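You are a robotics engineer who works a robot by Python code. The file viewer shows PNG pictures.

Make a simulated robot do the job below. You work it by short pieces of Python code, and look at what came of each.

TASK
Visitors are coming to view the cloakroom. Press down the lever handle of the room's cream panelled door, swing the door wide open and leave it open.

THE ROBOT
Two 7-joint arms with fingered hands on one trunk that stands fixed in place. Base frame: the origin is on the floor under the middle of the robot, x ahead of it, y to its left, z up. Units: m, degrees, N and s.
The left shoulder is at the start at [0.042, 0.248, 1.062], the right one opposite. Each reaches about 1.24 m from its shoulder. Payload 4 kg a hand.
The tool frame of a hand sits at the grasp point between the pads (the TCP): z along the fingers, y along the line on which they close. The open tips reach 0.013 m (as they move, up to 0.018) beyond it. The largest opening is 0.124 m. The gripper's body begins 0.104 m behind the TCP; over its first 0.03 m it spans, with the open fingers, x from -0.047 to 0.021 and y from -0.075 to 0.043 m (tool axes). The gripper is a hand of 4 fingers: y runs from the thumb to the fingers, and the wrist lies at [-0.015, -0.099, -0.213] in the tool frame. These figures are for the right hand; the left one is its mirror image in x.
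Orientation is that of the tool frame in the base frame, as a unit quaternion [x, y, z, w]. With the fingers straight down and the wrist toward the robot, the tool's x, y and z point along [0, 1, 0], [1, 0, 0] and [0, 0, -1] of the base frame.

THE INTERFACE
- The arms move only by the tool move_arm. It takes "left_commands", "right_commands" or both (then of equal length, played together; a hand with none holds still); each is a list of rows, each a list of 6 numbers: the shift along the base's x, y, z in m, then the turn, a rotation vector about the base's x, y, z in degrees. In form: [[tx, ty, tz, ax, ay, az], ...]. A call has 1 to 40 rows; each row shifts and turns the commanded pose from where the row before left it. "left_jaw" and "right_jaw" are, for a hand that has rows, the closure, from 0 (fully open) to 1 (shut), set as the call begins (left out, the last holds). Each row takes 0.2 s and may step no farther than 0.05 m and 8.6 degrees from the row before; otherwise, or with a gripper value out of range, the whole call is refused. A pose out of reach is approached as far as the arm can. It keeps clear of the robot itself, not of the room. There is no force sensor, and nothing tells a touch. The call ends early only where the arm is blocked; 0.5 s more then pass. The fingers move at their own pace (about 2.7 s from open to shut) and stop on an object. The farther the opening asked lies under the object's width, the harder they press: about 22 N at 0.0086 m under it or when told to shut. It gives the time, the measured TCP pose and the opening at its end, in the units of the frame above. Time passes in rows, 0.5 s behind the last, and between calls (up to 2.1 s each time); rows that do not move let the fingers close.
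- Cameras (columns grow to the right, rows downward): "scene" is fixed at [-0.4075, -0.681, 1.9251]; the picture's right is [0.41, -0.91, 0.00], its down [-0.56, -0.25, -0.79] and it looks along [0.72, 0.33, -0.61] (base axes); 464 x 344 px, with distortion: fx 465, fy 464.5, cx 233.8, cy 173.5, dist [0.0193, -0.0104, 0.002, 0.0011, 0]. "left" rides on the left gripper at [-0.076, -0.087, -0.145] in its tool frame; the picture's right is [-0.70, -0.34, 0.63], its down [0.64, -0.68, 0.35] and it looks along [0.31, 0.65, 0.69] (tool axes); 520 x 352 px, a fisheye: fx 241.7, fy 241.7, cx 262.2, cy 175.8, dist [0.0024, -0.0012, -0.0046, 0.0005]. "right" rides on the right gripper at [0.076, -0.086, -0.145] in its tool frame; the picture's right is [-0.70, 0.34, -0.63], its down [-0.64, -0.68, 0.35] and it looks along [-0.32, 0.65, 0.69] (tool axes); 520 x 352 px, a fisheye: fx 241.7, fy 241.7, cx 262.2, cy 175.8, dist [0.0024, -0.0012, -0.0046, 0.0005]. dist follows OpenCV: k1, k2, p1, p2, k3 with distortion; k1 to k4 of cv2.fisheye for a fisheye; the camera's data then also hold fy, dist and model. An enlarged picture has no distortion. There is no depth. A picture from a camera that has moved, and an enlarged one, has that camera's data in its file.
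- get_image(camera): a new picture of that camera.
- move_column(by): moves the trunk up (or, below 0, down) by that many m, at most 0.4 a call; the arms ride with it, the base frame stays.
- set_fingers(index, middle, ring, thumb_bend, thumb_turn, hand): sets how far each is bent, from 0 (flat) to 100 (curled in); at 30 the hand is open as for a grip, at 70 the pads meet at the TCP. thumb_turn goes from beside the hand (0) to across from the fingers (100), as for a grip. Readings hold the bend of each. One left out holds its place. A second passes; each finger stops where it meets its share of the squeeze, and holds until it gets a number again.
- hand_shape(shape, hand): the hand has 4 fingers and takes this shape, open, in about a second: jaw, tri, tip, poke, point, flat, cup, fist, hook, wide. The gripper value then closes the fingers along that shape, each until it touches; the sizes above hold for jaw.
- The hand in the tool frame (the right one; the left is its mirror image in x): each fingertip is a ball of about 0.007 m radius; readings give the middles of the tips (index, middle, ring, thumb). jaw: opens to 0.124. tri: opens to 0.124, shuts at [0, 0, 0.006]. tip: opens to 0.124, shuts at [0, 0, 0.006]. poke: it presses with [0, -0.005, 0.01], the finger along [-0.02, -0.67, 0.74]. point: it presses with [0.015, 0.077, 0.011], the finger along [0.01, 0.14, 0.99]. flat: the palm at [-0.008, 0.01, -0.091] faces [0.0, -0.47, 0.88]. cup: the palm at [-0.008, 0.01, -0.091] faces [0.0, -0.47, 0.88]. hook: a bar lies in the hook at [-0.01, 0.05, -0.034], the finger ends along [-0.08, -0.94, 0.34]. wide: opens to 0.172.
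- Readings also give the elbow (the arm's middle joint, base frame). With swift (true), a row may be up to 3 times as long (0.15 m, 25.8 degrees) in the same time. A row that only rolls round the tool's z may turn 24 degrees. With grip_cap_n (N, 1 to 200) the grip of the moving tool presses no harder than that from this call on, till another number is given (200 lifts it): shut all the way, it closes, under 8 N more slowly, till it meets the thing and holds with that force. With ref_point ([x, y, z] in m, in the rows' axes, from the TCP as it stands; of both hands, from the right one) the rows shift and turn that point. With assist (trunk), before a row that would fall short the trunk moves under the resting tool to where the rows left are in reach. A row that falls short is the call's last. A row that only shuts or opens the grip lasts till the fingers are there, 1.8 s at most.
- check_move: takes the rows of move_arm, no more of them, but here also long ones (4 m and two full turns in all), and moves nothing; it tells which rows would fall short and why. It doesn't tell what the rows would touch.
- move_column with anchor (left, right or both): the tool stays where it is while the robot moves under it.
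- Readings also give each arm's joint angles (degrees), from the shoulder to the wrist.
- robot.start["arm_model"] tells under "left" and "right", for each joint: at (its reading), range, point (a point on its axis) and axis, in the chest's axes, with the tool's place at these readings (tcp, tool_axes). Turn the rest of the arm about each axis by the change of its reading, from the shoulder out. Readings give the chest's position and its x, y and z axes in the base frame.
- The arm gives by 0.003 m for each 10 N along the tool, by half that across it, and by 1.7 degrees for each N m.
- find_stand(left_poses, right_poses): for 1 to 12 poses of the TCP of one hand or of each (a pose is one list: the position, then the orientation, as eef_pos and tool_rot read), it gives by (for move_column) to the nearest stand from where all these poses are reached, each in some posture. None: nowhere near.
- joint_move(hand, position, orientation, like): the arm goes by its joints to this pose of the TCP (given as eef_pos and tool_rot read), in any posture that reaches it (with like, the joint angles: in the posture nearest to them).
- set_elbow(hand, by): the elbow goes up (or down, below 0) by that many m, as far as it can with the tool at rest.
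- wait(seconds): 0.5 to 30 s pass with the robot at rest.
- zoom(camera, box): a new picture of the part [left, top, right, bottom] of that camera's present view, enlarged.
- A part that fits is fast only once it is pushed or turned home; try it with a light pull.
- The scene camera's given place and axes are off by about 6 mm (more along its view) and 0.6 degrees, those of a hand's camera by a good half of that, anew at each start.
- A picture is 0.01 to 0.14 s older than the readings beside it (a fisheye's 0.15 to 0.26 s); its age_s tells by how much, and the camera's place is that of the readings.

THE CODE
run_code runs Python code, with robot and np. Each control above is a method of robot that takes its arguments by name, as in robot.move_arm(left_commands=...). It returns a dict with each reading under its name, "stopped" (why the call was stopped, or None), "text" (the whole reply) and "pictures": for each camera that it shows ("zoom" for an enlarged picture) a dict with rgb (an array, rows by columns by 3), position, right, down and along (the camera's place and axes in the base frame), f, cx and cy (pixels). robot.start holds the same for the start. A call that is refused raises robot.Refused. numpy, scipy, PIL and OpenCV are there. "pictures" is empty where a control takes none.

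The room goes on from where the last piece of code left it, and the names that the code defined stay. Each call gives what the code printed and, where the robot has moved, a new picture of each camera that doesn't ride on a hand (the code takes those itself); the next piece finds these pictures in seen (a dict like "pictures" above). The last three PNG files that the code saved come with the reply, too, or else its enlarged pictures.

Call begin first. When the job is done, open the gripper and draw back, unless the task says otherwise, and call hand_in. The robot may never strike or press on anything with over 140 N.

Request:
begin()

```text
The code runs in /workdir/runs/start0.
time: 0.0
left_eef_pos: [0.7149, -0.1424, 1.0871]
left_tool_rot: [0.707, 0.707, 0.0, -0.002]
left_grip_width: 0.1234
left_shape: jaw
left_bend: [30.0, 30.0, 30.0, 30.0, 98.0]
left_fingertips: [[-0.0077, 0.0684, 0.0061], [0.0088, 0.069, 0.0048], [0.0263, 0.0701, -0.0002], [0.0, -0.0693, 0.0008]]
left_joint angles: [113.2, 14.1, -79.6, 96.2, -111.5, 96.4, -101.1]
left_elbow: [0.5375, 0.3389, 1.1965]
right_eef_pos: [0.4796, -0.5507, 1.092]
right_tool_rot: [0.707, 0.708, 0.0, -0.001]
right_grip_width: 0.1239
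right_shape: jaw
right_bend: [30.0, 30.0, 30.0, 30.0, 98.0]
right_fingertips: [[0.0081, 0.0689, 0.0049], [-0.0089, 0.0693, 0.0056], [-0.0255, 0.0695, -0.0004], [-0.0004, -0.0692, 0.0008]]
right_joint angles: [42.6, 125.3, -21.5, 125.9, 109.3, -51.4, 23.1]
right_elbow: [-0.0904, -0.6792, 1.32]
trunk travel left (down, up): [-0.225, 0.253]
chest position: [0.0055, -0.0047, 1.0664]
chest axes: [[0.9876, 0.0004, -0.1568], [0.0002, 1.0, 0.0037], [0.1568, -0.0037, 0.9876]]
at 0 s; pictures: scene
```

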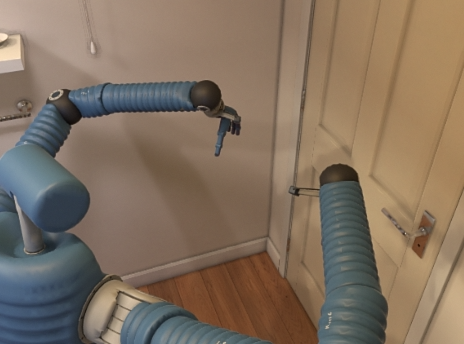

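```python
import json
from PIL import Image
def show(d, ind=0):
    for k,v in d.items():
        if k in('pictures','text'): continue
        print(k, v)
show(robot.start)
print({k:(v if k!='rgb' else v.shape) for k,v in robot.start['pictures']['scene'].items()})
for c in ['left','right']:
    r=robot.get_image(camera=c)
    p=r['pictures'][c]
    print({k:(v if k!='rgb' else v.shape) for k,v in p.items()})
    Image.fromarray(p['rgb']).resize((1040,704),Image.LANCZOS).save(c+'.png')
r=robot.get_image(camera='scene')
Image.fromarray(r['pictures']['scene']['rgb']).resize((464*3,344*3),Image.LANCZOS).save('scene.png')
```

```text
stopped None
time 0.0
left_eef_pos [0.7149, -0.1424, 1.0871]
left_tool_rot [0.707, 0.707, 0.0, -0.002]
left_grip_width 0.1234
left_shape jaw
left_bend [30.0, 30.0, 30.0, 30.0, 98.0]
left_fingertips [[-0.0077, 0.0684, 0.0061], [0.0088, 0.069, 0.0048], [0.0263, 0.0701, -0.0002], [0.0, -0.0693, 0.0008]]
left_joint angles [113.2, 14.1, -79.6, 96.2, -111.5, 96.4, -101.1]
left_elbow [0.5375, 0.3389, 1.1965]
right_eef_pos [0.4796, -0.5507, 1.092]
right_tool_rot [0.707, 0.708, 0.0, -0.001]
right_grip_width 0.1239
right_shape jaw
right_bend [30.0, 30.0, 30.0, 30.0, 98.0]
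right_fingertips [[0.0081, 0.0689, 0.0049], [-0.0089, 0.0693, 0.0056], [-0.0255, 0.0695, -0.0004], [-0.0004, -0.0692, 0.0008]]
right_joint angles [42.6, 125.3, -21.5, 125.9, 109.3, -51.4, 23.1]
right_elbow [-0.0904, -0.6792, 1.32]
trunk travel left (down, up) [-0.225, 0.253]
chest position [0.0055, -0.0047, 1.0664]
chest axes [[0.9876, 0.0004, -0.1568], [0.0002, 1.0, 0.0037], [0.1568, -0.0037, 0.9876]]
arm_model {'left': {'at': [113.22, 14.09, -79.58, 96.2, -111.52, 96.44, -101.06], 'range': [[-66.0, 170.0], [-23.0, 147.0], [-147.0, 147.0], [2.0, 144.0], [-164.0, 164.0], [-115.0, 115.0], [-172.0, 172.0]], 'point': [[0.0357, 0.1667, 0.0009], [0.0358, 0.252, 0.0006], [0.1746, 0.2901, 0.0607], [0.504, 0.3442, 0.2105], [0.5446, 0.1997, 0.2595], [0.561, -0.1182, 0.3318], [0.6007, -0.1185, 0.2937]], 'axis': [[-0.0006, -1.0, 0.0036], [-0.3978, 0.0036, 0.9175], [-0.89, -0.2443, -0.385], [0.4315, -0.1788, -0.8842], [-0.0502, 0.9739, -0.2215], [0.6796, 0.1958, 0.707], [-0.7216, 0.0051, 0.6923]], 'slides': [False, False, False, False, False, False, False], 'tcp': [0.6928, -0.1345, 0.1373], 'tool_axes': [[0.0009, 1.0, -0.0064], [0.9872, 0.0002, 0.1597], [0.1597, -0.0065, -0.9871]]}, 'right': {'at': [42.59, 125.28, -21.49, 125.87, 109.32, -51.44, 23.12], 'range': [[-66.0, 170.0], [-23.0, 147.0], [-147.0, 147.0], [2.0, 144.0], [-164.0, 164.0], [-115.0, 115.0], [-172.0, 172.0]], 'point': [[0.0355, -0.1588, 0.0021], [0.0355, -0.2441, 0.0024], [-0.0258, -0.3712, 0.069], [-0.1365, -0.6754, 0.2394], [0.0165, -0.657, 0.274], [0.3259, -0.5569, 0.3019], [0.3656, -0.5572, 0.2638]], 'axis': [[-0.0006, -1.0, 0.0036], [-0.7336, -0.0021, -0.6796], [-0.393, -0.8146, 0.4266], [-0.2472, 0.5405, 0.8042], [0.948, 0.3066, 0.0853], [0.271, -0.9182, 0.289], [0.7214, -0.0051, -0.6925]], 'slides': [False, False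, False, False, False, False, False], 'tcp': [0.4577, -0.5432, 0.1071], 'tool_axes': [[0.0011, 1.0, -0.0062], [0.9872, -0.0001, 0.1594], [0.1594, -0.0063, -0.9872]]}}
{'position': array([-0.4075, -0.681 ,  1.9251]), 'right': array([ 0.4104, -0.9119,  0.    ]), 'down': array([-0.555 , -0.2498, -0.7934]), 'along': array([ 0.7235,  0.3257, -0.6087]), 'f': 465.0, 'cx': 233.8, 'cy': 173.5, 'fy': 464.5, 'dist': array([ 0.0193, -0.0104,  0.002 ,  0.0011,  0.    ]), 'model': 'radial', 'age_s': 0.057, 'rgb': (344, 464, 3)}
{'position': array([ 0.6285, -0.22  ,  1.231 ]), 'right': array([-0.3377, -0.6963, -0.6334]), 'down': array([-0.6811,  0.6452, -0.3461]), 'along': array([ 0.6496,  0.3146, -0.6921]), 'f': 241.7, 'cx': 262.2, 'cy': 175.8, 'fy': 241.7, 'dist': array([ 0.0024, -0.0012, -0.0046,  0.0005]), 'model': 'fisheye', 'age_s': 0.215, 'rgb': (352, 520, 3)}
{'position': array([ 0.3924, -0.4741,  1.2378]), 'right': array([ 0.3374, -0.6975,  0.6321]), 'down': array([-0.6827, -0.6437, -0.346 ]), 'along': array([ 0.6482, -0.3148, -0.6934]), 'f': 241.7, 'cx': 262.2, 'cy': 175.8, 'fy': 241.7, 'dist': array([ 0.0024, -0.0012, -0.0046,  0.0005]), 'model': 'fisheye', 'age_s': 0.213, 'rgb': (352, 520, 3)}
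at 0 s; pictures: left.png, right.png, scene.png
```

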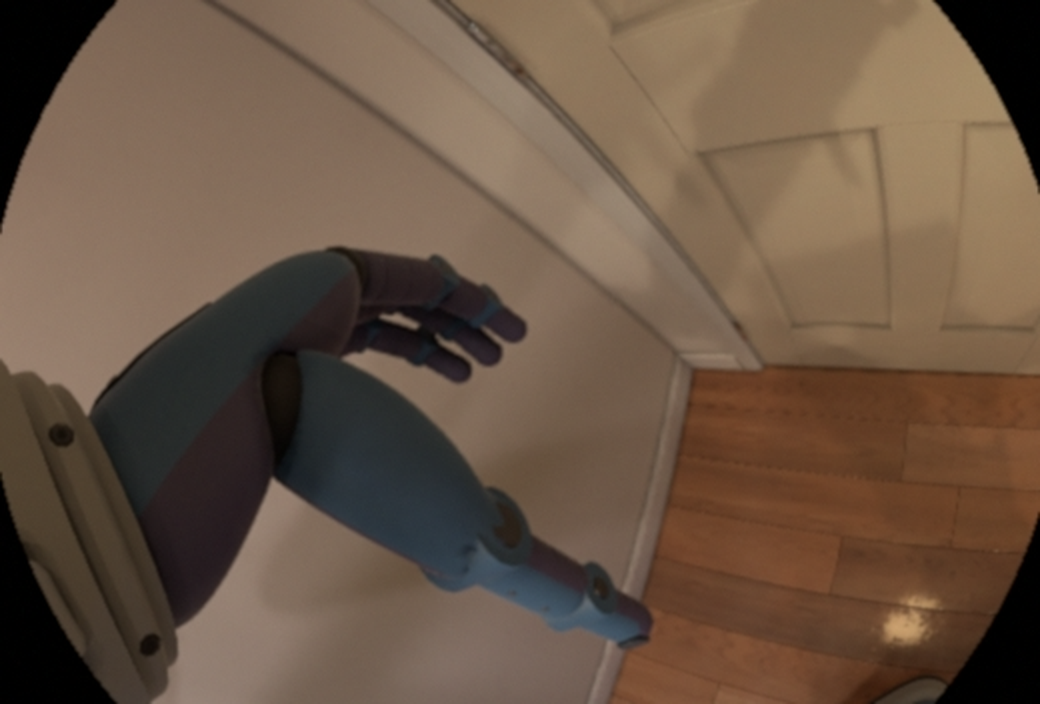

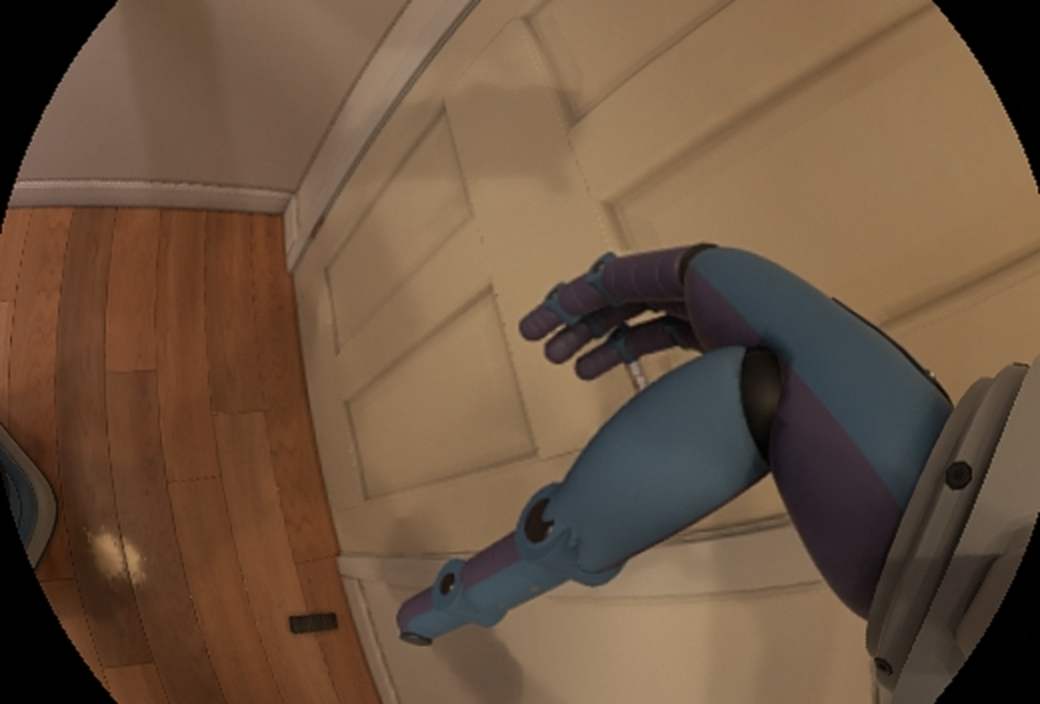

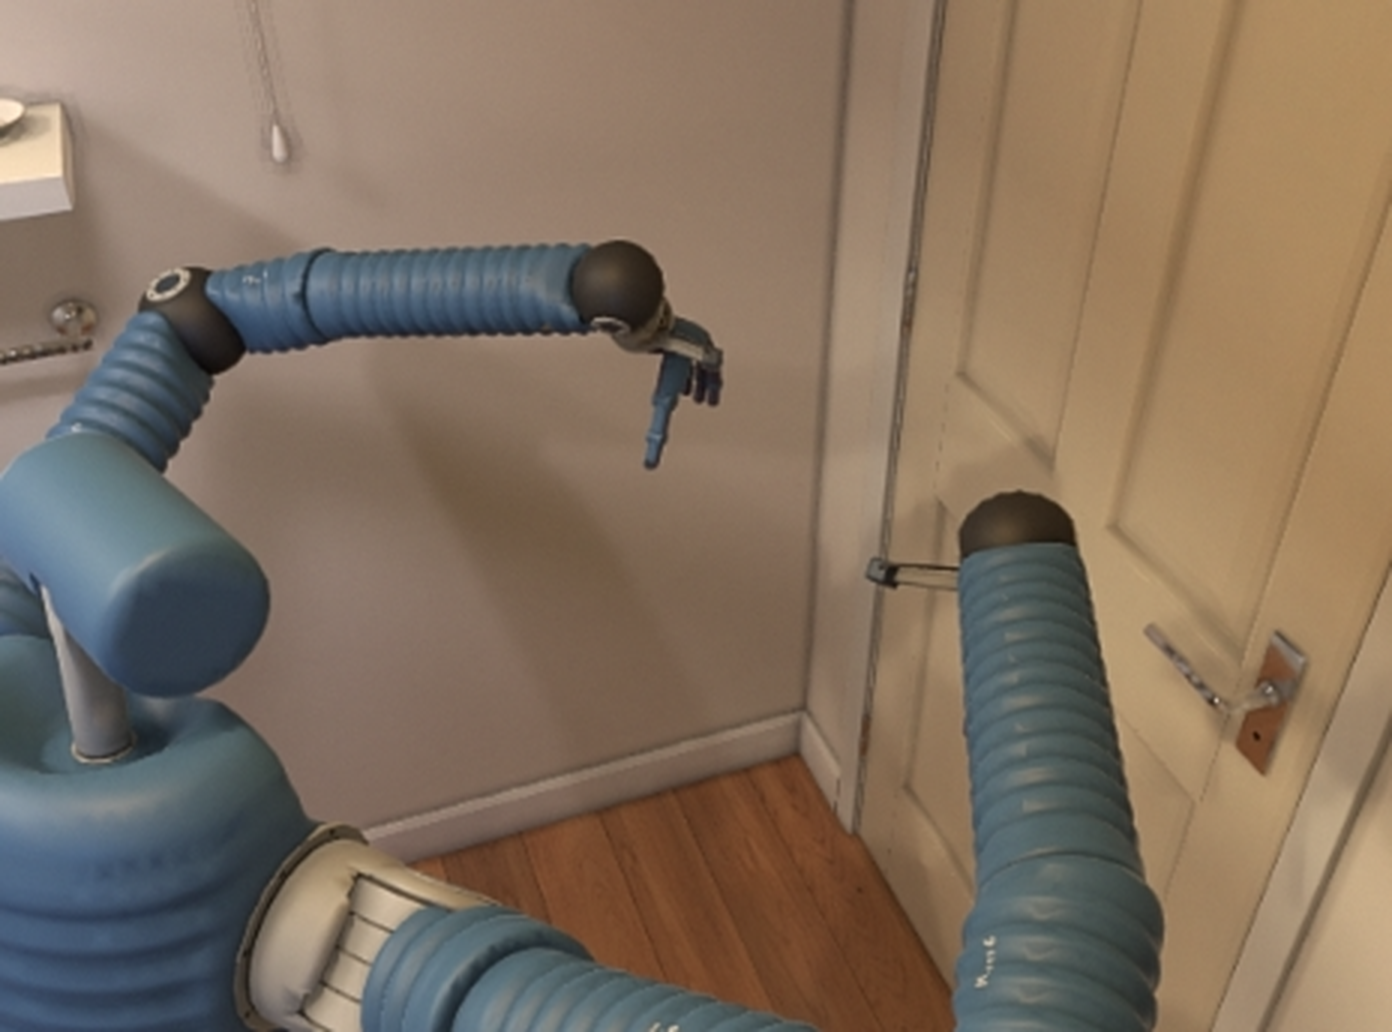

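```python
import cv2
from scipy.spatial.transform import Rotation as R
def ray(p,u,v):
    m=p.get('model')
    K=np.array([[p['f'],0,p['cx']],[0,p.get('fy',p['f']),p['cy']],[0,0,1]])
    pt=np.array([[[u,v]]],float)
    if m=='fisheye':
        x=(u-p['cx'])/p['f']; y=(v-p['cy'])/p.get('fy',p['f'])
        td=np.hypot(x,y); k=p['dist']; t=td
        for _ in range(20):
            t=td/(1+k[0]*t**2+k[1]*t**4+k[2]*t**6+k[3]*t**8)
        s=np.sin(t)/max(td,1e-9); c=np.array([x*s,y*s,np.cos(t)])
    elif m=='radial':
        q=cv2.undistortPoints(pt,K,np.array(p['dist']))[0,0]; c=np.array([q[0],q[1],1])
    else:
        c=np.array([(u-p['cx'])/p['f'],(v-p['cy'])/p.get('fy',p['f']),1])
    d=c[0]*np.array(p['right'])+c[1]*np.array(p['down'])+c[2]*np.array(p['along'])
    return np.array(p['position']), d/np.linalg.norm(d)
def proj(p,X):
    X=np.array(X,float)-p['position']
    c=np.array([X@p['right'],X@p['down'],X@p['along']])
    m=p.get('model')
    if m=='fisheye':
        r=np.hypot(c[0],c[1]); t=np.arctan2(r,c[2]); k=p['dist']
        td=t*(1+k[0]*t**2+k[1]*t**4+k[2]*t**6+k[3]*t**8)
        x,y=c[0]/r*td,c[1]/r*td
    else:
        x,y=c[0]/c[2],c[1]/c[2]
        if m=='radial':
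            k1,k2,p1,p2,k3=p['dist']; r2=x*x+y*y; f=1+k1*r2+k2*r2**2+k3*r2**3
            x,y=x*f+2*p1*x*y+p2*(r2+2*x*x), y*f+p1*(r2+2*y*y)+2*p2*x*y
    return np.array([p['cx']+p['f']*x,p['cy']+p.get('fy',p['f'])*y])
def onz(p,u,v,z=0):
    o,d=ray(p,u,v); return o+d*(z-o[2])/d[2]
def onplane(p,u,v,P,n):
    o,d=ray(p,u,v); return o+d*((np.array(P)-o)@n)/(d@n)
def tri(*rays):
    A=np.zeros((3,3));b=np.zeros(3)
    for o,d in rays:
        M=np.eye(3)-np.outer(d,d);A+=M;b+=M@o
    X=np.linalg.solve(A,b)
    return X,[round(float(np.linalg.norm(np.cross(X-o,d))),4) for o,d in rays]
np.set_printoptions(precision=4,suppress=True)
S0=robot.get_image(camera='scene')['pictures']['scene']
L0=robot.get_image(camera='left')['pictures']['left']
R0=robot.get_image(camera='right')['pictures']['right']
print('scene corner',onz(S0,798/3,756/3),'hinge bottom',onz(S0,855/3,833/3),'door bottom',onz(S0,950/3,985/3),'wall',onz(S0,420/3,862/3))
print('left corner',onz(L0,692/2,370/2),'hinge',onz(L0,762/2,368/2),'door bottom',onz(L0,1030/2,375/2),'wall',onz(L0,612/2,700/2))
print('right corner',onz(R0,284/2,213/2),'hinge',onz(R0,292/2,273/2),'door end',onz(R0,338/2,556/2),'wall',onz(R0,20/2,208/2),'dark',onz(R0,291/2,625/2),onz(R0,336/2,622/2), 'wall r',onz(R0,382/2,700/2))
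z1=robot.zoom(camera='scene',box=[365,190,455,270])['pictures']['zoom']
Image.fromarray(z1['rgb']).save('z1.png'); print({k:(v if k!='rgb' else v.shape) for k,v in z1.items()})
z2=robot.zoom(camera='right',box=[120,270,210,340])['pictures']['zoom']
Image.fromarray(z2['rgb']).save('z2.png')
z3=robot.zoom(camera='left',box=[200,0,300,70])['pictures']['zoom']
Image.fromarray(z3['rgb']).save('z3.png')
```

```text
scene corner [ 1.2991 -0.1092  0.    ] hinge bottom [ 1.1707 -0.2654  0.    ] door bottom [ 0.9443 -0.5018  0.    ] wall [0.8046 0.3944 0.    ]
left corner [ 1.2877 -0.1034  0.    ] hinge [ 1.1517 -0.2604  0.    ] door bottom [ 0.6314 -0.7928  0.    ] wall [0.5931 0.5704 0.    ]
right corner [ 1.2916 -0.099   0.    ] hinge [ 1.1522 -0.2597  0.    ] door end [ 0.586  -0.8222  0.    ] wall [0.6752 0.4936 0.    ] dark [ 0.3635 -0.8027  0.    ] [ 0.4305 -0.9011  0.    ] wall r [ 0.2919 -1.1125  0.    ]
{'position': array([-0.4075, -0.681 ,  1.9251]), 'right': array([ 0.4104, -0.9119,  0.    ]), 'down': array([-0.555 , -0.2498, -0.7934]), 'along': array([ 0.7235,  0.3257, -0.6087]), 'f': 2024.3, 'cx': -531.1, 'cy': -70.7, 'age_s': 0.057, 'rgb': (348, 464, 3)}
at 0 s; pictures: z1.png, z2.png, z3.png
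```

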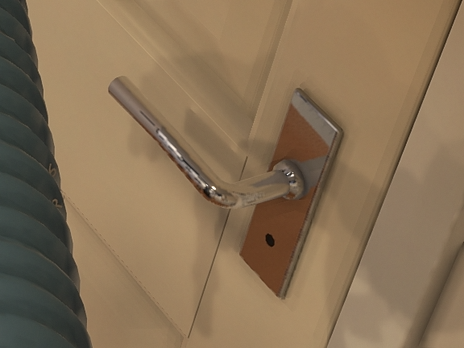

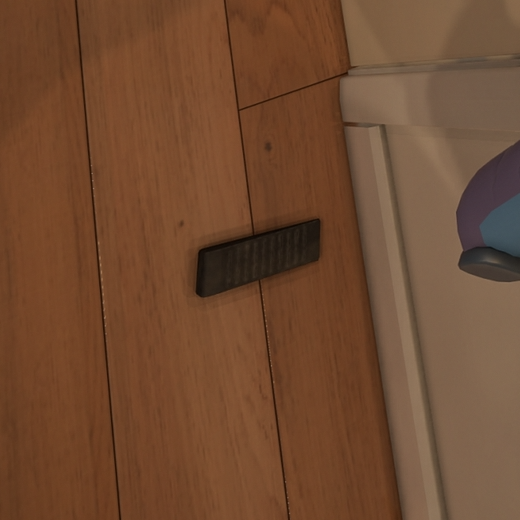

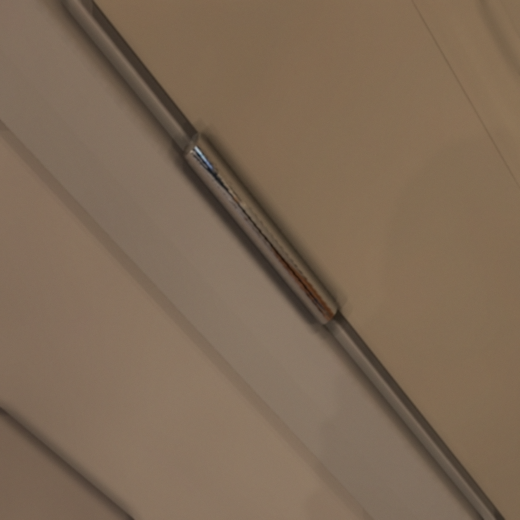

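```python
H=np.array([1.153,-0.26,0]); e=np.array([0.586-1.152,-0.822+0.26,0]); e/=np.linalg.norm(e); n=np.array([e[1],-e[0],0]); print(e,n)
sp=onplane(z1,288,180,H+0.008*n,n); print('spindle',sp,(sp-H)@e)
for uv in [(222,195),(117,85)]:
    X=onz(z1,*uv,z=sp[2]); print(X,(X-H)@e,(X-H)@n)
print('hinge knuckle',tri(ray(z3,262,230),ray(S0,909/3,298/3)))
za=robot.zoom(camera='scene',box=[0,0,120,130])['pictures']['zoom']
Image.fromarray(za['rgb']).resize((928,int(928*za['rgb'].shape[0]/za['rgb'].shape[1]))).save('z1.png')
zb=robot.zoom(camera='scene',box=[240,0,464,170])['pictures']['zoom']
Image.fromarray(zb['rgb']).resize((928,int(928*zb['rgb'].shape[0]/zb['rgb'].shape[1]))).save('z2.png')
W=np.array([1.29,-0.102,0]); 
for nm,uv in [('cord',(93,48)),('rail',(24,106)),('shelf',(21,35))]:
    X=onplane(S0,*uv,W,e); print(nm,X,(X-H)@e,(X-H)@n)
```

```text
[-0.7096 -0.7046  0.    ] [-0.7046  0.7096  0.    ]
spindle [ 0.6237 -0.7742  1.0369] 0.7379061746219652
[ 0.5934 -0.7387  1.0369] 0.7343897668905576 0.054546472037753244
[ 0.6696 -0.6617  1.0369] 0.6260544651297728 0.05550608167393677
hinge knuckle (array([ 1.1706, -0.2674,  1.0486]), [0.0053, 0.0053])
cord [0.7969 0.3946 1.2913] -0.20854253237377063 0.7154502058594371
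rail [0.6075 0.5854 1.1167] -0.20854253237377088 0.9842583475436828
shelf [0.6465 0.5461 1.3657] -0.20854253237377085 0.9289294803629613
at 0 s; pictures: z1.png, z2.png
```

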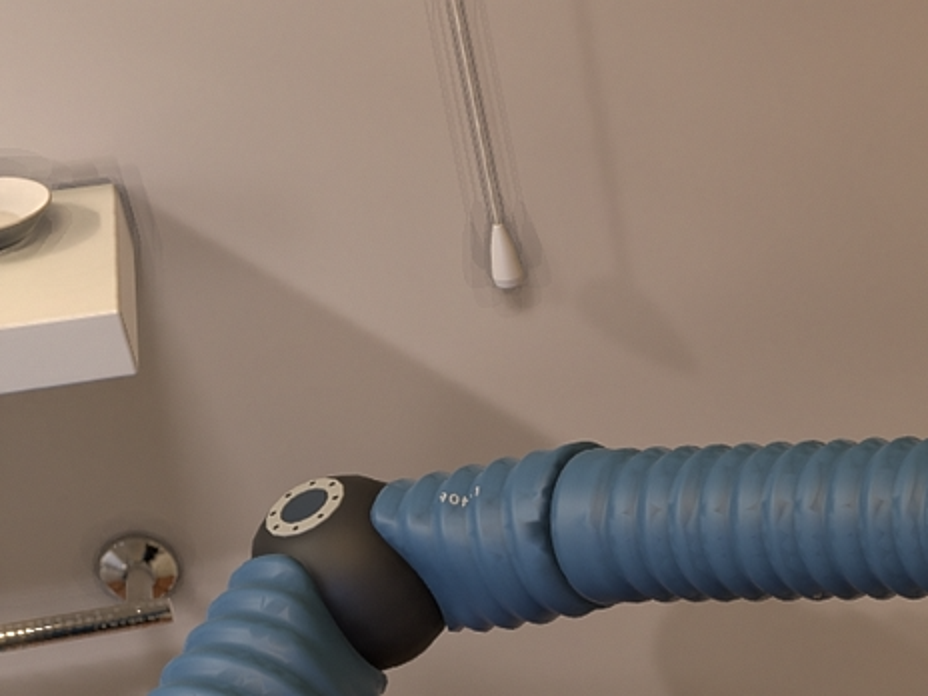

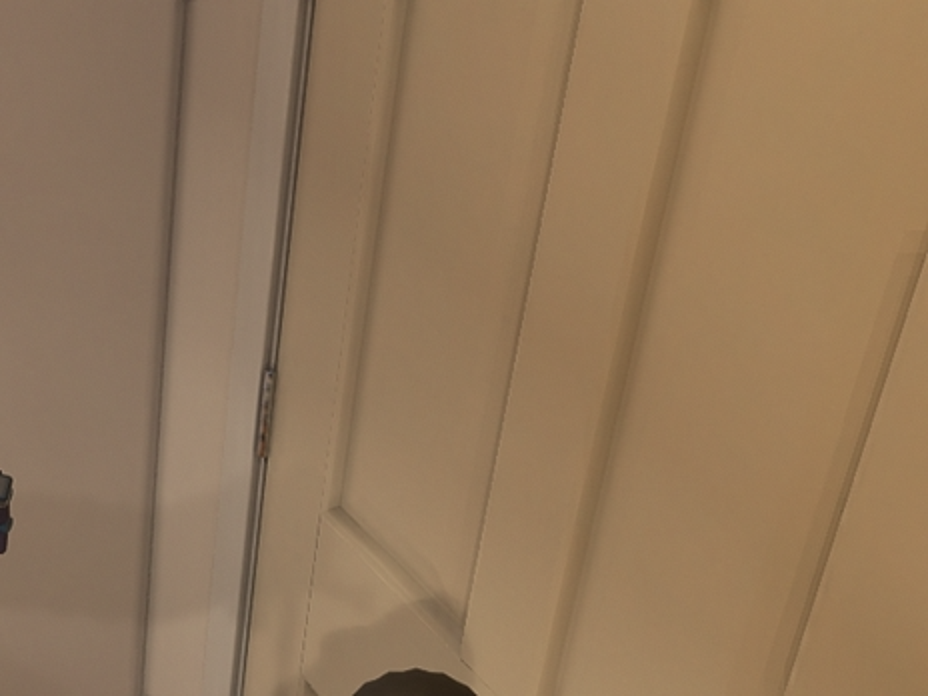

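```python
AM=robot.start['arm_model']
def fk(hand,q,st):
    m=AM[hand]; C=np.array(st['chest axes']).T; c=np.array(st['chest position'])
    Rm=np.eye(3); t=np.zeros(3); pts=[]; axs=[]
    for i in range(7):
        p=np.array(m['point'][i]); a=np.array(m['axis'][i]); a=a/np.linalg.norm(a)
        pts.append(Rm@p+t); axs.append(Rm@a)
        Ri=R.from_rotvec(a*np.radians(q[i]-m['at'][i])).as_matrix()
        t=t+Rm@(p-Ri@p); Rm=Rm@Ri
    tcp=Rm@np.array(m['tcp'])+t; T=Rm@np.array(m['tool_axes']).T
    return np.array([C@p+c for p in pts]), C@tcp+c, C@T, np.array([C@a for a in axs])
st=robot.start
for h in ['left','right']:
    P,tcp,T,_=fk(h,st[h+'_joint angles'],st); print(P,tcp,T)
r=robot.check_move(left_commands=[[-0.1,-0.1,0.1,0,0,-60]])
print(r)
r=robot.find_stand(left_poses=[[0.63,-0.7,1.04,0,1,0,0]])
print(r)
```

```text
[[ 0.0409  0.162   1.0623]
 [ 0.041   0.2473  1.0623]
 [ 0.1875  0.2853  1.1   ]
 [ 0.5364  0.339   1.1963]
 [ 0.5842  0.1943  1.2378]
 [ 0.6117 -0.1238  1.3053]
 [ 0.645  -0.124   1.2615]] [ 0.7113 -0.1394  1.0924] [[ 0.0009  1.      0.0023]
 [ 1.     -0.0008 -0.0027]
 [-0.0026  0.0023 -0.9999]]
[[ 0.0409 -0.1635  1.0623]
 [ 0.0409 -0.2488  1.0623]
 [-0.0093 -0.3761  1.1372]
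 [-0.092  -0.6809  1.3218]
 [ 0.0645 -0.6626  1.332 ]
 [ 0.3744 -0.5624  1.3113]
 [ 0.4077 -0.5626  1.2675]] [ 0.4742 -0.548   1.0984] [[-0.0003  1.      0.0031]
 [ 1.      0.0003 -0.0032]
 [-0.0032  0.0031 -1.    ]]
{'stopped': None, 'text': 'every row is in reach\nleft fingertips at the last pose, as now bent (base frame): [[0.643, -0.305, 1.184], [0.657, -0.297, 1.184], [0.673, -0.289, 1.189], [0.581, -0.182, 1.188]]', 'every row is in reach': '', 'left fingertips at the last pose, as now bent (base frame)': [[0.643, -0.305, 1.184], [0.657, -0.297, 1.184], [0.673, -0.289, 1.189], [0.581, -0.182, 1.188]], 'pictures': {}}
{'stopped': None, 'text': 'by: None', 'by': None, 'pictures': {}}
at 0 s; pictures: scene
```

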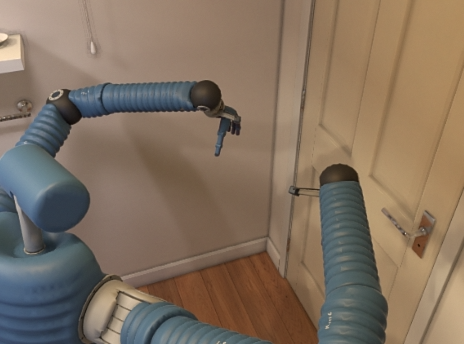

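```python
Z=np.array([0,0,1.])
ST=dict(robot.start)
def upd(r):
    for k,v in r.items():
        if k not in('pictures','text'): ST[k]=v
    return r
def pose(h): return np.array(ST[h+'_eef_pos']), R.from_quat(ST[h+'_tool_rot'])
def brief(h):
    p,r=pose(h); print(h,'t',ST['time'],'pos',p,'z',r.as_matrix()[:,2],'y',r.as_matrix()[:,1],'elbow',ST[h+'_elbow'],'q',ST[h+'_joint angles'],'stopped',ST['stopped'])
def rows_between(p0,r0,p1,r1,ds=0.03,da=6,nmin=1):
    dv=(r1*r0.inv()).as_rotvec(degrees=True); dp=np.array(p1)-p0
    N=int(max(nmin,np.ceil(np.linalg.norm(dp)/ds),np.ceil(np.linalg.norm(dv)/da)))
    return [list(dp/N)+list(dv/N) for _ in range(N)]
def ikstep(h,q,p,r,st=None,it=30):
    st=st or ST; q=np.array(q,float); rg=np.array(AM[h]['range'])
    for _ in range(it):
        P,t,T,A=fk(h,q,st)
        err=np.r_[p-t,(r*R.from_matrix(T).inv()).as_rotvec()*0.3]
        if np.linalg.norm(err)<1e-4: break
        J=np.array([np.r_[np.cross(A[i],t-P[i]),A[i]*0.3] for i in range(7)]).T
        dq=J.T@np.linalg.solve(J@J.T+1e-4*np.eye(6),err)
        q=np.clip(q+np.degrees(dq)*min(1,0.2/np.abs(dq).max()),rg[:,0],rg[:,1])
    return q,np.linalg.norm(err)
def predict(h,rows,q=None,p=None,r=None,every=3):
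    if q is None: q=ST[h+'_joint angles']; p,r=pose(h)
    for i,w in enumerate(rows):
        p=p+np.array(w[:3]); r=R.from_rotvec(w[3:],degrees=True)*r
        q,er=ikstep(h,q,p,r)
        if i%every==every-1 or i==len(rows)-1:
            P,_,_,_=fk(h,q,ST); print(i,'q',q.round(0),'elbow',P[3].round(2),'wrist',P[5].round(2),'err %.3f'%er)
    return q,p,r
def frame(z,y):
    z=np.array(z,float); z/=np.linalg.norm(z); y=np.array(y,float); y-=z*(y@z); y/=np.linalg.norm(y)
    return R.from_matrix(np.c_[np.cross(y,z),y,z])
def tilt(dirh,deg): 
    a=np.radians(deg); return frame(np.array(dirh)*np.cos(a)-Z*np.sin(a),Z+1e-3*np.array(dirh))
def pic(c,name=None,s=2):
    p=robot.get_image(camera=c)['pictures'][c]
    Image.fromarray(p['rgb']).resize((p['rgb'].shape[1]*s,p['rgb'].shape[0]*s),Image.LANCZOS).save((name or c)+'.png'); return p
def zoom(c,box,name,s=2):
    p=robot.zoom(camera=c,box=[int(b) for b in box])['pictures']['zoom']
    Image.fromarray(p['rgb']).resize((p['rgb'].shape[1]*s,p['rgb'].shape[0]*s),Image.LANCZOS).save(name+'.png'); return p
bar=H+0.67*e+0.055*n+1.037*Z
p0,r0=pose('right'); p1=bar+0.13*n+0.05*Z; r1=tilt(-n,15)
rows=rows_between(p0,r0,p1,r1); print(p1,len(rows))
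predict('right',rows)
print(robot.check_move(right_commands=rows)['text'])
```

```text
[ 0.5472 -0.6008  1.087 ] 15
2 q [ 43. 131. -27. 133.  84. -37.  47.] elbow [-0.12 -0.65  1.36] wrist [ 0.35 -0.54  1.27] err 0.000
5 q [ 48. 126. -31. 139.  49. -45.  75.] elbow [-0.12 -0.68  1.31] wrist [ 0.32 -0.51  1.23] err 0.000
8 q [ 53. 118. -37. 144.  23. -62.  90.] elbow [-0.09 -0.72  1.24] wrist [ 0.32 -0.48  1.17] err 0.000
11 q [ 51. 109. -42. 144.  -0. -79.  97.] elbow [-0.04 -0.75  1.19] wrist [ 0.35 -0.47  1.11] err 0.018
14 q [ 47. 100. -45. 143. -22. -95.  98.] elbow [ 0.02 -0.77  1.13] wrist [ 0.37 -0.45  1.05] err 0.000
right hand would fall short: row 10, 11, 12, 13, 14, 15 (row 10: joint 4 at its end (1 is at the shoulder); short by 0.004 m and 6.0 degrees; another posture of the arm reaches the last pose; with assist the robot looks for a place from which the rows are in reach)
right fingertips at the last pose, as now bent (base frame): [[0.567, -0.61, 1.155], [0.555, -0.622, 1.155], [0.54, -0.631, 1.157], [0.534, -0.588, 1.022]]
at 0 s; pictures: scene
```

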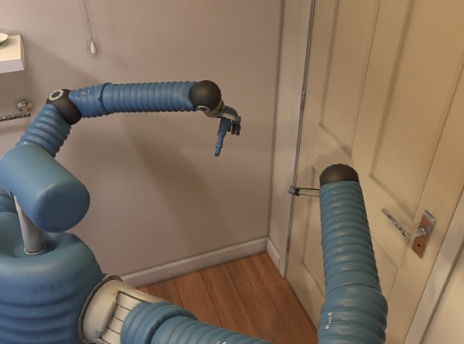

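```python
WR={'right':np.array([-0.015,-0.099,-0.213]),'left':np.array([0.015,-0.099,-0.213])}
def wrist_rows(h,rv,da=6,p0=None,r0=None,shift=(0,0,0)):
    if p0 is None: p0,r0=pose(h)
    w=p0+r0.apply(WR[h]); rv=np.array(rv,float); shift=np.array(shift,float)
    N=int(max(1,np.ceil(np.linalg.norm(rv)/da),np.ceil(np.linalg.norm(shift)/0.02))); rows=[]; pp=p0
    for i in range(1,N+1):
        r=R.from_rotvec(rv*i/N,degrees=True)*r0; p=w+shift*i/N-r.apply(WR[h])
        rows.append(list(p-pp)+list(rv/N)); pp=p
    return rows
rowsL=wrist_rows('left',[0,0,70]); predict('left',rowsL); print(robot.check_move(left_commands=rowsL)['text'])
rowsR=wrist_rows('right',[0,0,-70]); predict('right',rowsR); print(robot.check_move(right_commands=rowsR)['text'])
rowsL2=wrist_rows('left',[0,0,-90]); predict('left',rowsL2); print(robot.check_move(left_commands=rowsL2)['text'])
```

```text
2 q [ 114.   14.  -81.   95. -111.  106.  -87.] elbow [0.53 0.34 1.2 ] wrist [ 0.62 -0.13  1.3 ] err 0.000
5 q [ 115.   14.  -82.   95. -108.  115.  -72.] elbow [0.53 0.34 1.21] wrist [ 0.62 -0.13  1.3 ] err 0.000
8 q [124.  14. -93.  95. -94. 115. -54.] elbow [0.51 0.34 1.28] wrist [ 0.62 -0.13  1.3 ] err 0.000
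11 q [ 131.   13. -102.   95.  -80.  115.  -36.] elbow [0.48 0.33 1.33] wrist [ 0.62 -0.13  1.3 ] err 0.000
every row is in reach
left fingertips at the last pose, as now bent (base frame): [[0.695, 0.023, 1.084], [0.679, 0.028, 1.084], [0.663, 0.035, 1.089], [0.64, -0.104, 1.088]]
2 q [ 37. 132. -23. 125. 103. -49.  42.] elbow [-0.09 -0.65  1.37] wrist [ 0.38 -0.57  1.31] err 0.000
5 q [ 33. 138. -24. 125.  98. -49.  60.] elbow [-0.08 -0.61  1.42] wrist [ 0.38 -0.57  1.31] err 0.000
8 q [ 30. 144. -26. 125.  97. -53.  76.] elbow [-0.08 -0.57  1.46] wrist [ 0.38 -0.57  1.31] err 0.000
11 q [ 28. 147. -27. 125.  97. -59.  90.] elbow [-0.07 -0.55  1.48] wrist [ 0.38 -0.57  1.31] err 0.000
every row is in reach
right fingertips at the last pose, as now bent (base frame): [[0.459, -0.715, 1.089], [0.443, -0.721, 1.089], [0.427, -0.728, 1.094], [0.404, -0.588, 1.093]]
2 q [ 111.   13.  -78.   95. -110.   88. -116.] elbow [0.54 0.33 1.18] wrist [ 0.62 -0.13  1.3 ] err 0.000
5 q [ 109.   13.  -75.   95. -106.   81. -132.] elbow [0.55 0.33 1.16] wrist [ 0.62 -0.13  1.3 ] err 0.000
8 q [ 107.   12.  -73.   95.  -99.   77. -149.] elbow [0.55 0.32 1.15] wrist [ 0.62 -0.13  1.3 ] err 0.000
11 q [ 104.   11.  -69.   95.  -91.   75. -166.] elbow [0.55 0.32 1.13] wrist [ 0.62 -0.13  1.3 ] err 0.000
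14 q [  96.    7.  -59.   95.  -89.   84. -172.] elbow [0.56 0.28 1.06] wrist [ 0.62 -0.13  1.3 ] err 0.055
left hand would fall short: row 14, 15 (row 14: joint 7 at its end (1 is at the shoulder); short by 0.008 m and 5.0 degrees; another posture of the arm reaches the last pose; with assist the robot looks for a place from which the rows are in reach)
left fingertips at the last pose, as now bent (base frame): [[0.594, -0.294, 1.084], [0.611, -0.294, 1.084], [0.628, -0.295, 1.089], [0.602, -0.156, 1.088]]
at 0 s; pictures: scene
```

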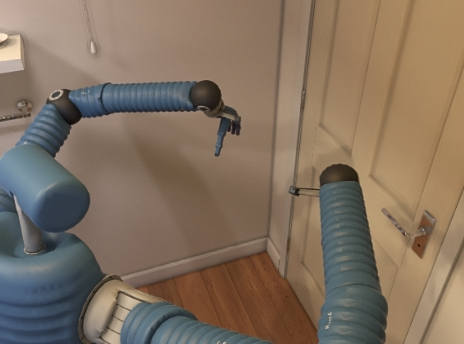

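```python
rowsL=wrist_rows('left',[0,0,65],shift=(-0.03,-0.08,0))
upd(robot.move_arm(left_commands=rowsL)); brief('left')
rowsR=wrist_rows('right',[0,0,-55],shift=(-0.02,0.0,0.0))
upd(robot.move_arm(right_commands=rowsR)); brief('right')
print(ST['chest position'])
L1=pic('left'); R1=pic('right'); S1=pic('scene')
```

```text
left t 3.5 pos [ 0.6408 -0.1236  1.088 ] z [-0.0004 -0.002  -1.    ] y [ 0.4237  0.9058 -0.002 ] elbow [0.4433, 0.2532, 1.391] q [139.4, 4.2, -108.8, 92.8, -71.9, 105.7, -38.9] stopped None
right t 6.7 pos [ 0.4284 -0.6386  1.0938] z [-0.0013 -0.0025 -1.    ] y [ 0.5723 -0.82    0.0013] elbow [-0.1158, -0.6472, 1.3598] q [42.2, 131.8, -24.3, 127.5, 89.9, -70.9, 77.8] stopped None
[0.0048, -0.0046, 1.0659]
at 7 s; pictures: scene, left.png, right.png, scene.png
```

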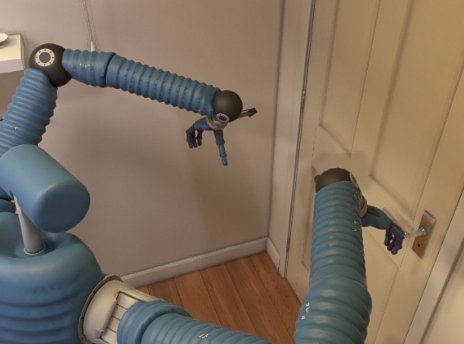

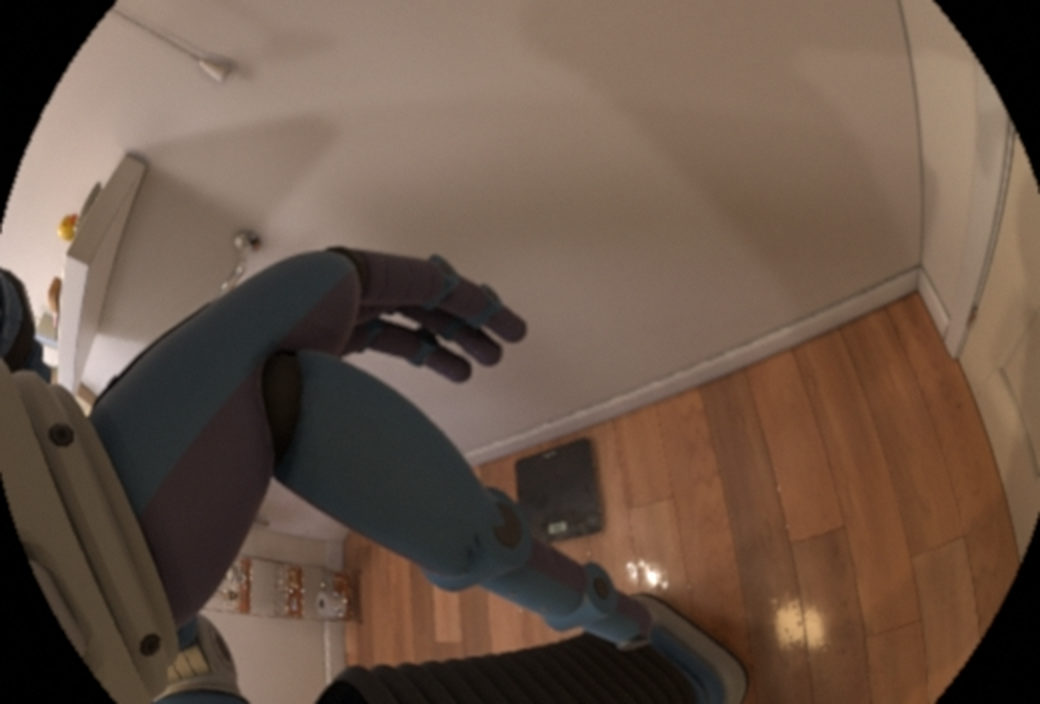

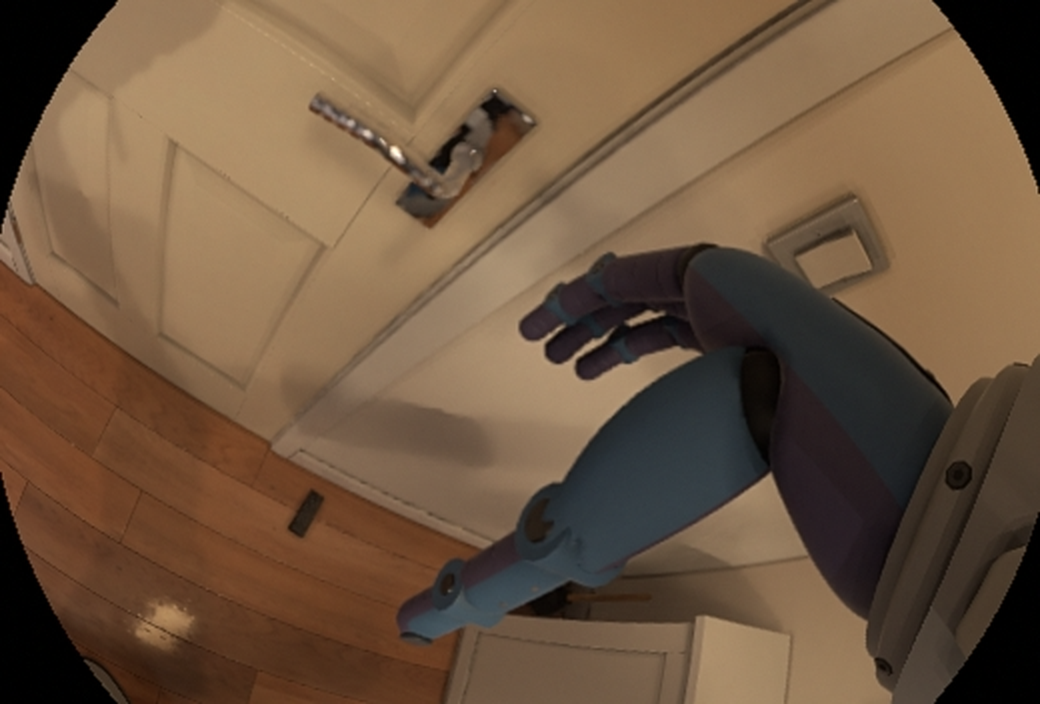

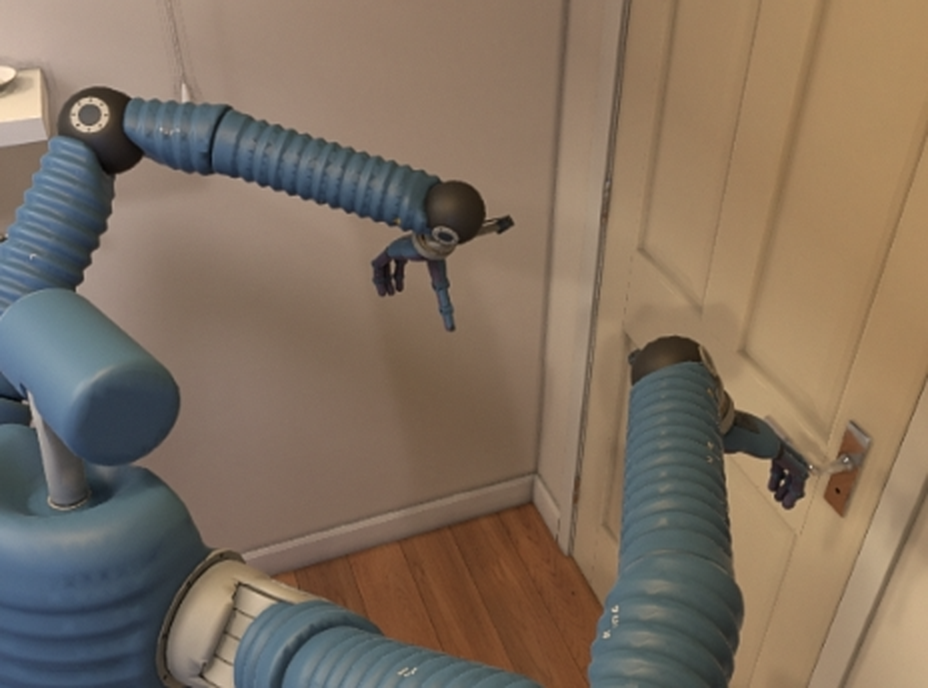

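```python
zr=zoom('right',[145,25,285,135],'z1')
print(zr['rgb'].shape)
print('cord',tri(ray(L1,215/2,70/2),ray(S0,93,48)))
print('rail',tri(ray(L1,245/2,241/2),ray(S0,24,106)))
print('shelf front corner',tri(ray(L1,127/2,154/2),ray(za,118/2,314/2)))
for nm,p,uv in [('scale',L1,(516,460)),('scale',L1,(590,438)),('scale',L1,(606,530)),('far corner',L1,(345,540)),('base',L1,(745,680)),('base',L1,(650,595)),('cab foot',R1,(460,630)),('cab foot',R1,(443,700)),('door end',R1,(272,443)),('hinge',R1,(33,284)),('hingeL',L1,(958,360)),('cornerL',L1,(918,292))]:
    print(nm,onz(p,uv[0]/2,uv[1]/2))
print('switch',onplane(R1,830/2,255/2,H,n))
```

```text
(520, 520, 3)
cord (array([0.7811, 0.385 , 1.2923]), [0.0066, 0.0066])
rail (array([0.6033, 0.5817, 1.1154]), [0.0037, 0.0037])
shelf front corner (array([0.621 , 0.5246, 1.3279]), [0.0287, 0.0287])
scale [0.3176 0.8262 0.    ]
scale [0.5227 0.6087 0.    ]
scale [0.3254 0.3945 0.    ]
far corner [-0.5779  1.5058  0.    ]
base [ 0.2295 -0.1824  0.    ]
base [0.2563 0.1701 0.    ]
cab foot [-0.0877 -1.1224  0.    ]
cab foot [-0.2471 -0.9692  0.    ]
door end [ 0.5925 -0.8318  0.    ]
hinge [ 1.1457 -0.2602  0.    ]
hingeL [ 1.1507 -0.2675  0.    ]
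cornerL [ 1.2839 -0.1062  0.    ]
switch [ 0.4581 -0.95    1.194 ]
at 7 s; pictures: z1.png
```

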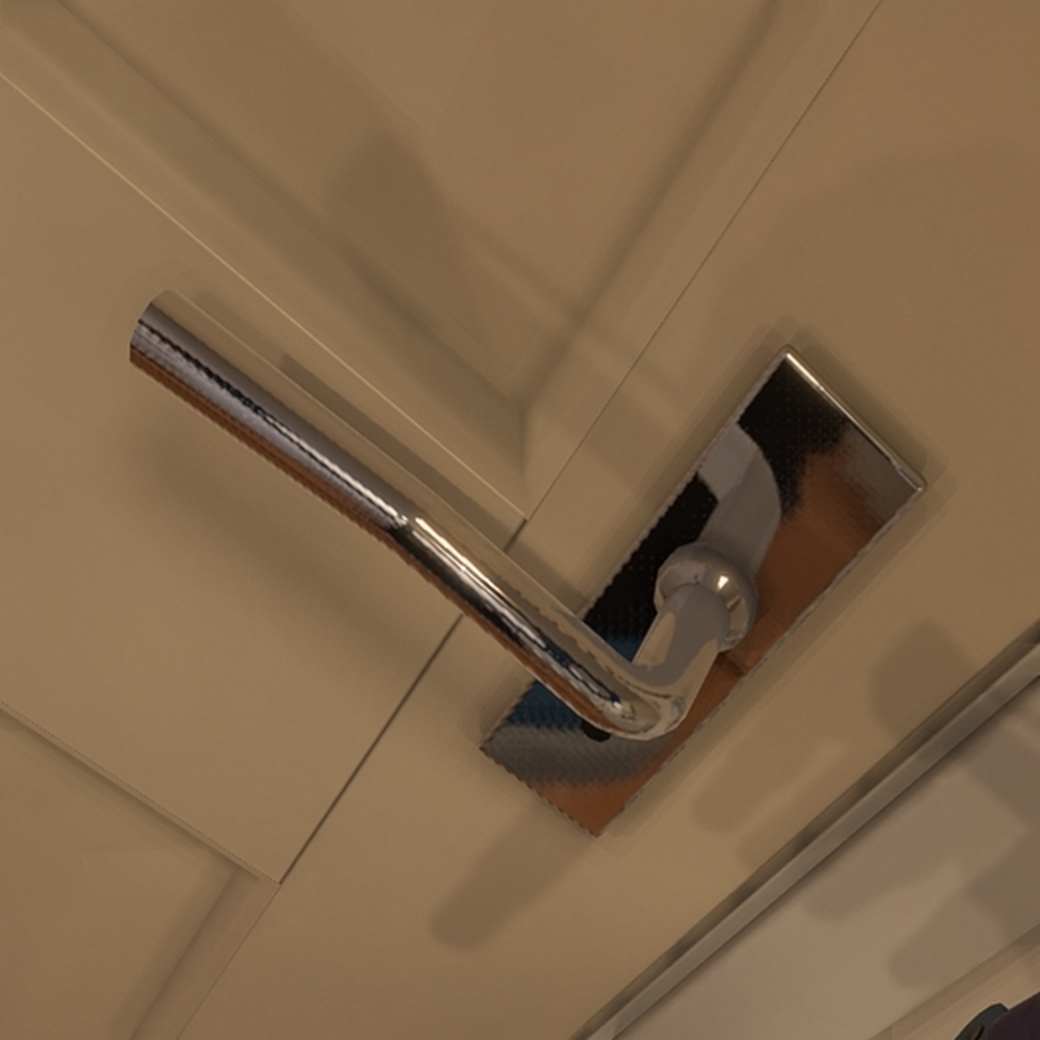

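```python
pairs={'tip':((152,322),(117,85)),'TL':((788,348),(298,89)),'TR':((925,486),(342,131)),'BL':((481,749),(240,254)),'BR':((598,836),(282,298)),'sp':((706,598),(288,180)),'bend':((645,708),(222,195)),'panelcorner':((525,520),(247,156)),'panelcorner2':((280,884),(188,338))}
PT={}
for k,(a,b) in pairs.items():
    X,er=tri(ray(zr,a[0]/2,a[1]/2),ray(z1,*b)); PT[k]=X; print(k,X,er,'e %.4f n %.4f'%((X-H)@e,(X-H)@n))
```

```text
tip [ 0.6926 -0.661   1.0147] [0.0026, 0.0026] e 0.6092 n 0.0399
TL [ 0.6586 -0.766   1.0786] [0.0019, 0.0019] e 0.7074 n -0.0107
TR [ 0.6293 -0.7945  1.0789] [0.002, 0.002] e 0.7482 n -0.0103
BL [ 0.6546 -0.7629  0.9326] [0.0032, 0.0032] e 0.7081 n -0.0057
BR [ 0.6275 -0.7932  0.9309] [0.0031, 0.0031] e 0.7486 n -0.0081
sp [ 0.6396 -0.7755  1.0209] [0.0018, 0.0018] e 0.7275 n -0.0041
bend [ 0.6045 -0.7388  1.024 ] [0.0024, 0.0024] e 0.7266 n 0.0467
panelcorner [ 0.6766 -0.7505  0.9982] [0.0029, 0.0029] e 0.6837 n -0.0124
panelcorner2 [ 0.6724 -0.7488  0.8246] [0.0033, 0.0033] e 0.6854 n -0.0082
at 7 s; pictures: none, as the robot has not moved
```

```python
def down(yaw): return frame([0,0,-1],[np.cos(np.radians(yaw)),np.sin(np.radians(yaw)),0])
p0,r0=pose('right')
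for p1,yw in [([0.22,-0.78,1.07],-20),([0.24,-0.76,1.02],-20),([0.2,-0.8,0.98],-10)]:
    rows=rows_between(p0,r0,np.array(p1),down(yw)); predict('right',rows); print(robot.check_move(right_commands=rows)['text'])
```

```text
2 q [ 58. 134. -40. 128.  92. -63.  56.] elbow [-0.2  -0.64  1.31] wrist [ 0.28 -0.63  1.3 ] err 0.000
5 q [ 71. 139. -52. 125.  99. -59.  31.] elbow [-0.28 -0.61  1.26] wrist [ 0.2  -0.69  1.29] err 0.000
8 q [ 81. 141. -60. 120. 109. -62.   5.] elbow [-0.32 -0.6   1.2 ] wrist [ 0.12 -0.76  1.28] err 0.000
every row is in reach
right fingertips at the last pose, as now bent (base frame): [[0.287, -0.795, 1.065], [0.282, -0.811, 1.065], [0.277, -0.827, 1.07], [0.155, -0.755, 1.07]]
2 q [ 59. 134. -43. 129.  90. -61.  56.] elbow [-0.21 -0.64  1.3 ] wrist [ 0.27 -0.63  1.28] err 0.000
5 q [ 71. 139. -57. 128.  98. -55.  28.] elbow [-0.28 -0.61  1.25] wrist [ 0.19 -0.7   1.25] err 0.000
7 q [ 79. 141. -64. 125. 105. -55.   9.] elbow [-0.32 -0.6   1.21] wrist [ 0.14 -0.74  1.23] err 0.000
every row is in reach
right fingertips at the last pose, as now bent (base frame): [[0.307, -0.775, 1.015], [0.302, -0.791, 1.015], [0.297, -0.807, 1.02], [0.175, -0.736, 1.019]]
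2 q [ 57. 134. -42. 129.  89. -61.  58.] elbow [-0.2  -0.64  1.31] wrist [ 0.28 -0.63  1.28] err 0.000
5 q [ 69. 138. -56. 128.  95. -54.  33.] elbow [-0.27 -0.62  1.26] wrist [ 0.21 -0.69  1.24] err 0.000
8 q [ 79. 141. -67. 124. 105. -53.   5.] elbow [-0.31 -0.6   1.2 ] wrist [ 0.14 -0.75  1.21] err 0.000
10 q [ 86. 142. -73. 120. 111. -56. -13.] elbow [-0.34 -0.6   1.16] wrist [ 0.1  -0.8   1.19] err 0.000
every row is in reach
right fingertips at the last pose, as now bent (base frame): [[0.269, -0.803, 0.975], [0.266, -0.82, 0.975], [0.264, -0.837, 0.98], [0.132, -0.787, 0.98]]
at 7 s; pictures: scene
```

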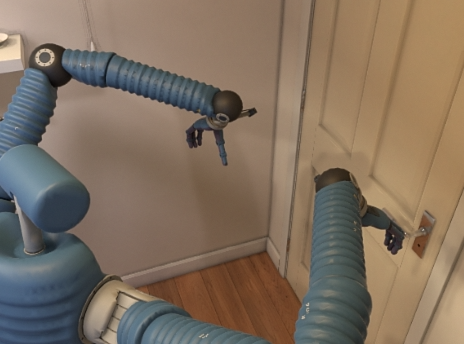

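```python
def go(h,p1,r1,ds=0.03,da=6,**kw):
    p0,r0=pose(h); rows=rows_between(p0,r0,np.array(p1,float),r1,ds,da)
    r=upd(robot.move_arm(**{h+'_commands':rows},**kw)); brief(h); return r
go('right',[0.33,-0.72,1.09],down(-100))
R2=pic('right')
```

```text
right t 8.8 pos [ 0.3309 -0.7191  1.0896] z [ 0.0063  0.0035 -1.    ] y [-0.1714 -0.9852 -0.0045] elbow [-0.1504, -0.6379, 1.3485] q [48.4, 133.3, -33.0, 125.3, 89.2, -94.0, 107.6] stopped None
at 9 s; pictures: scene, right.png
```

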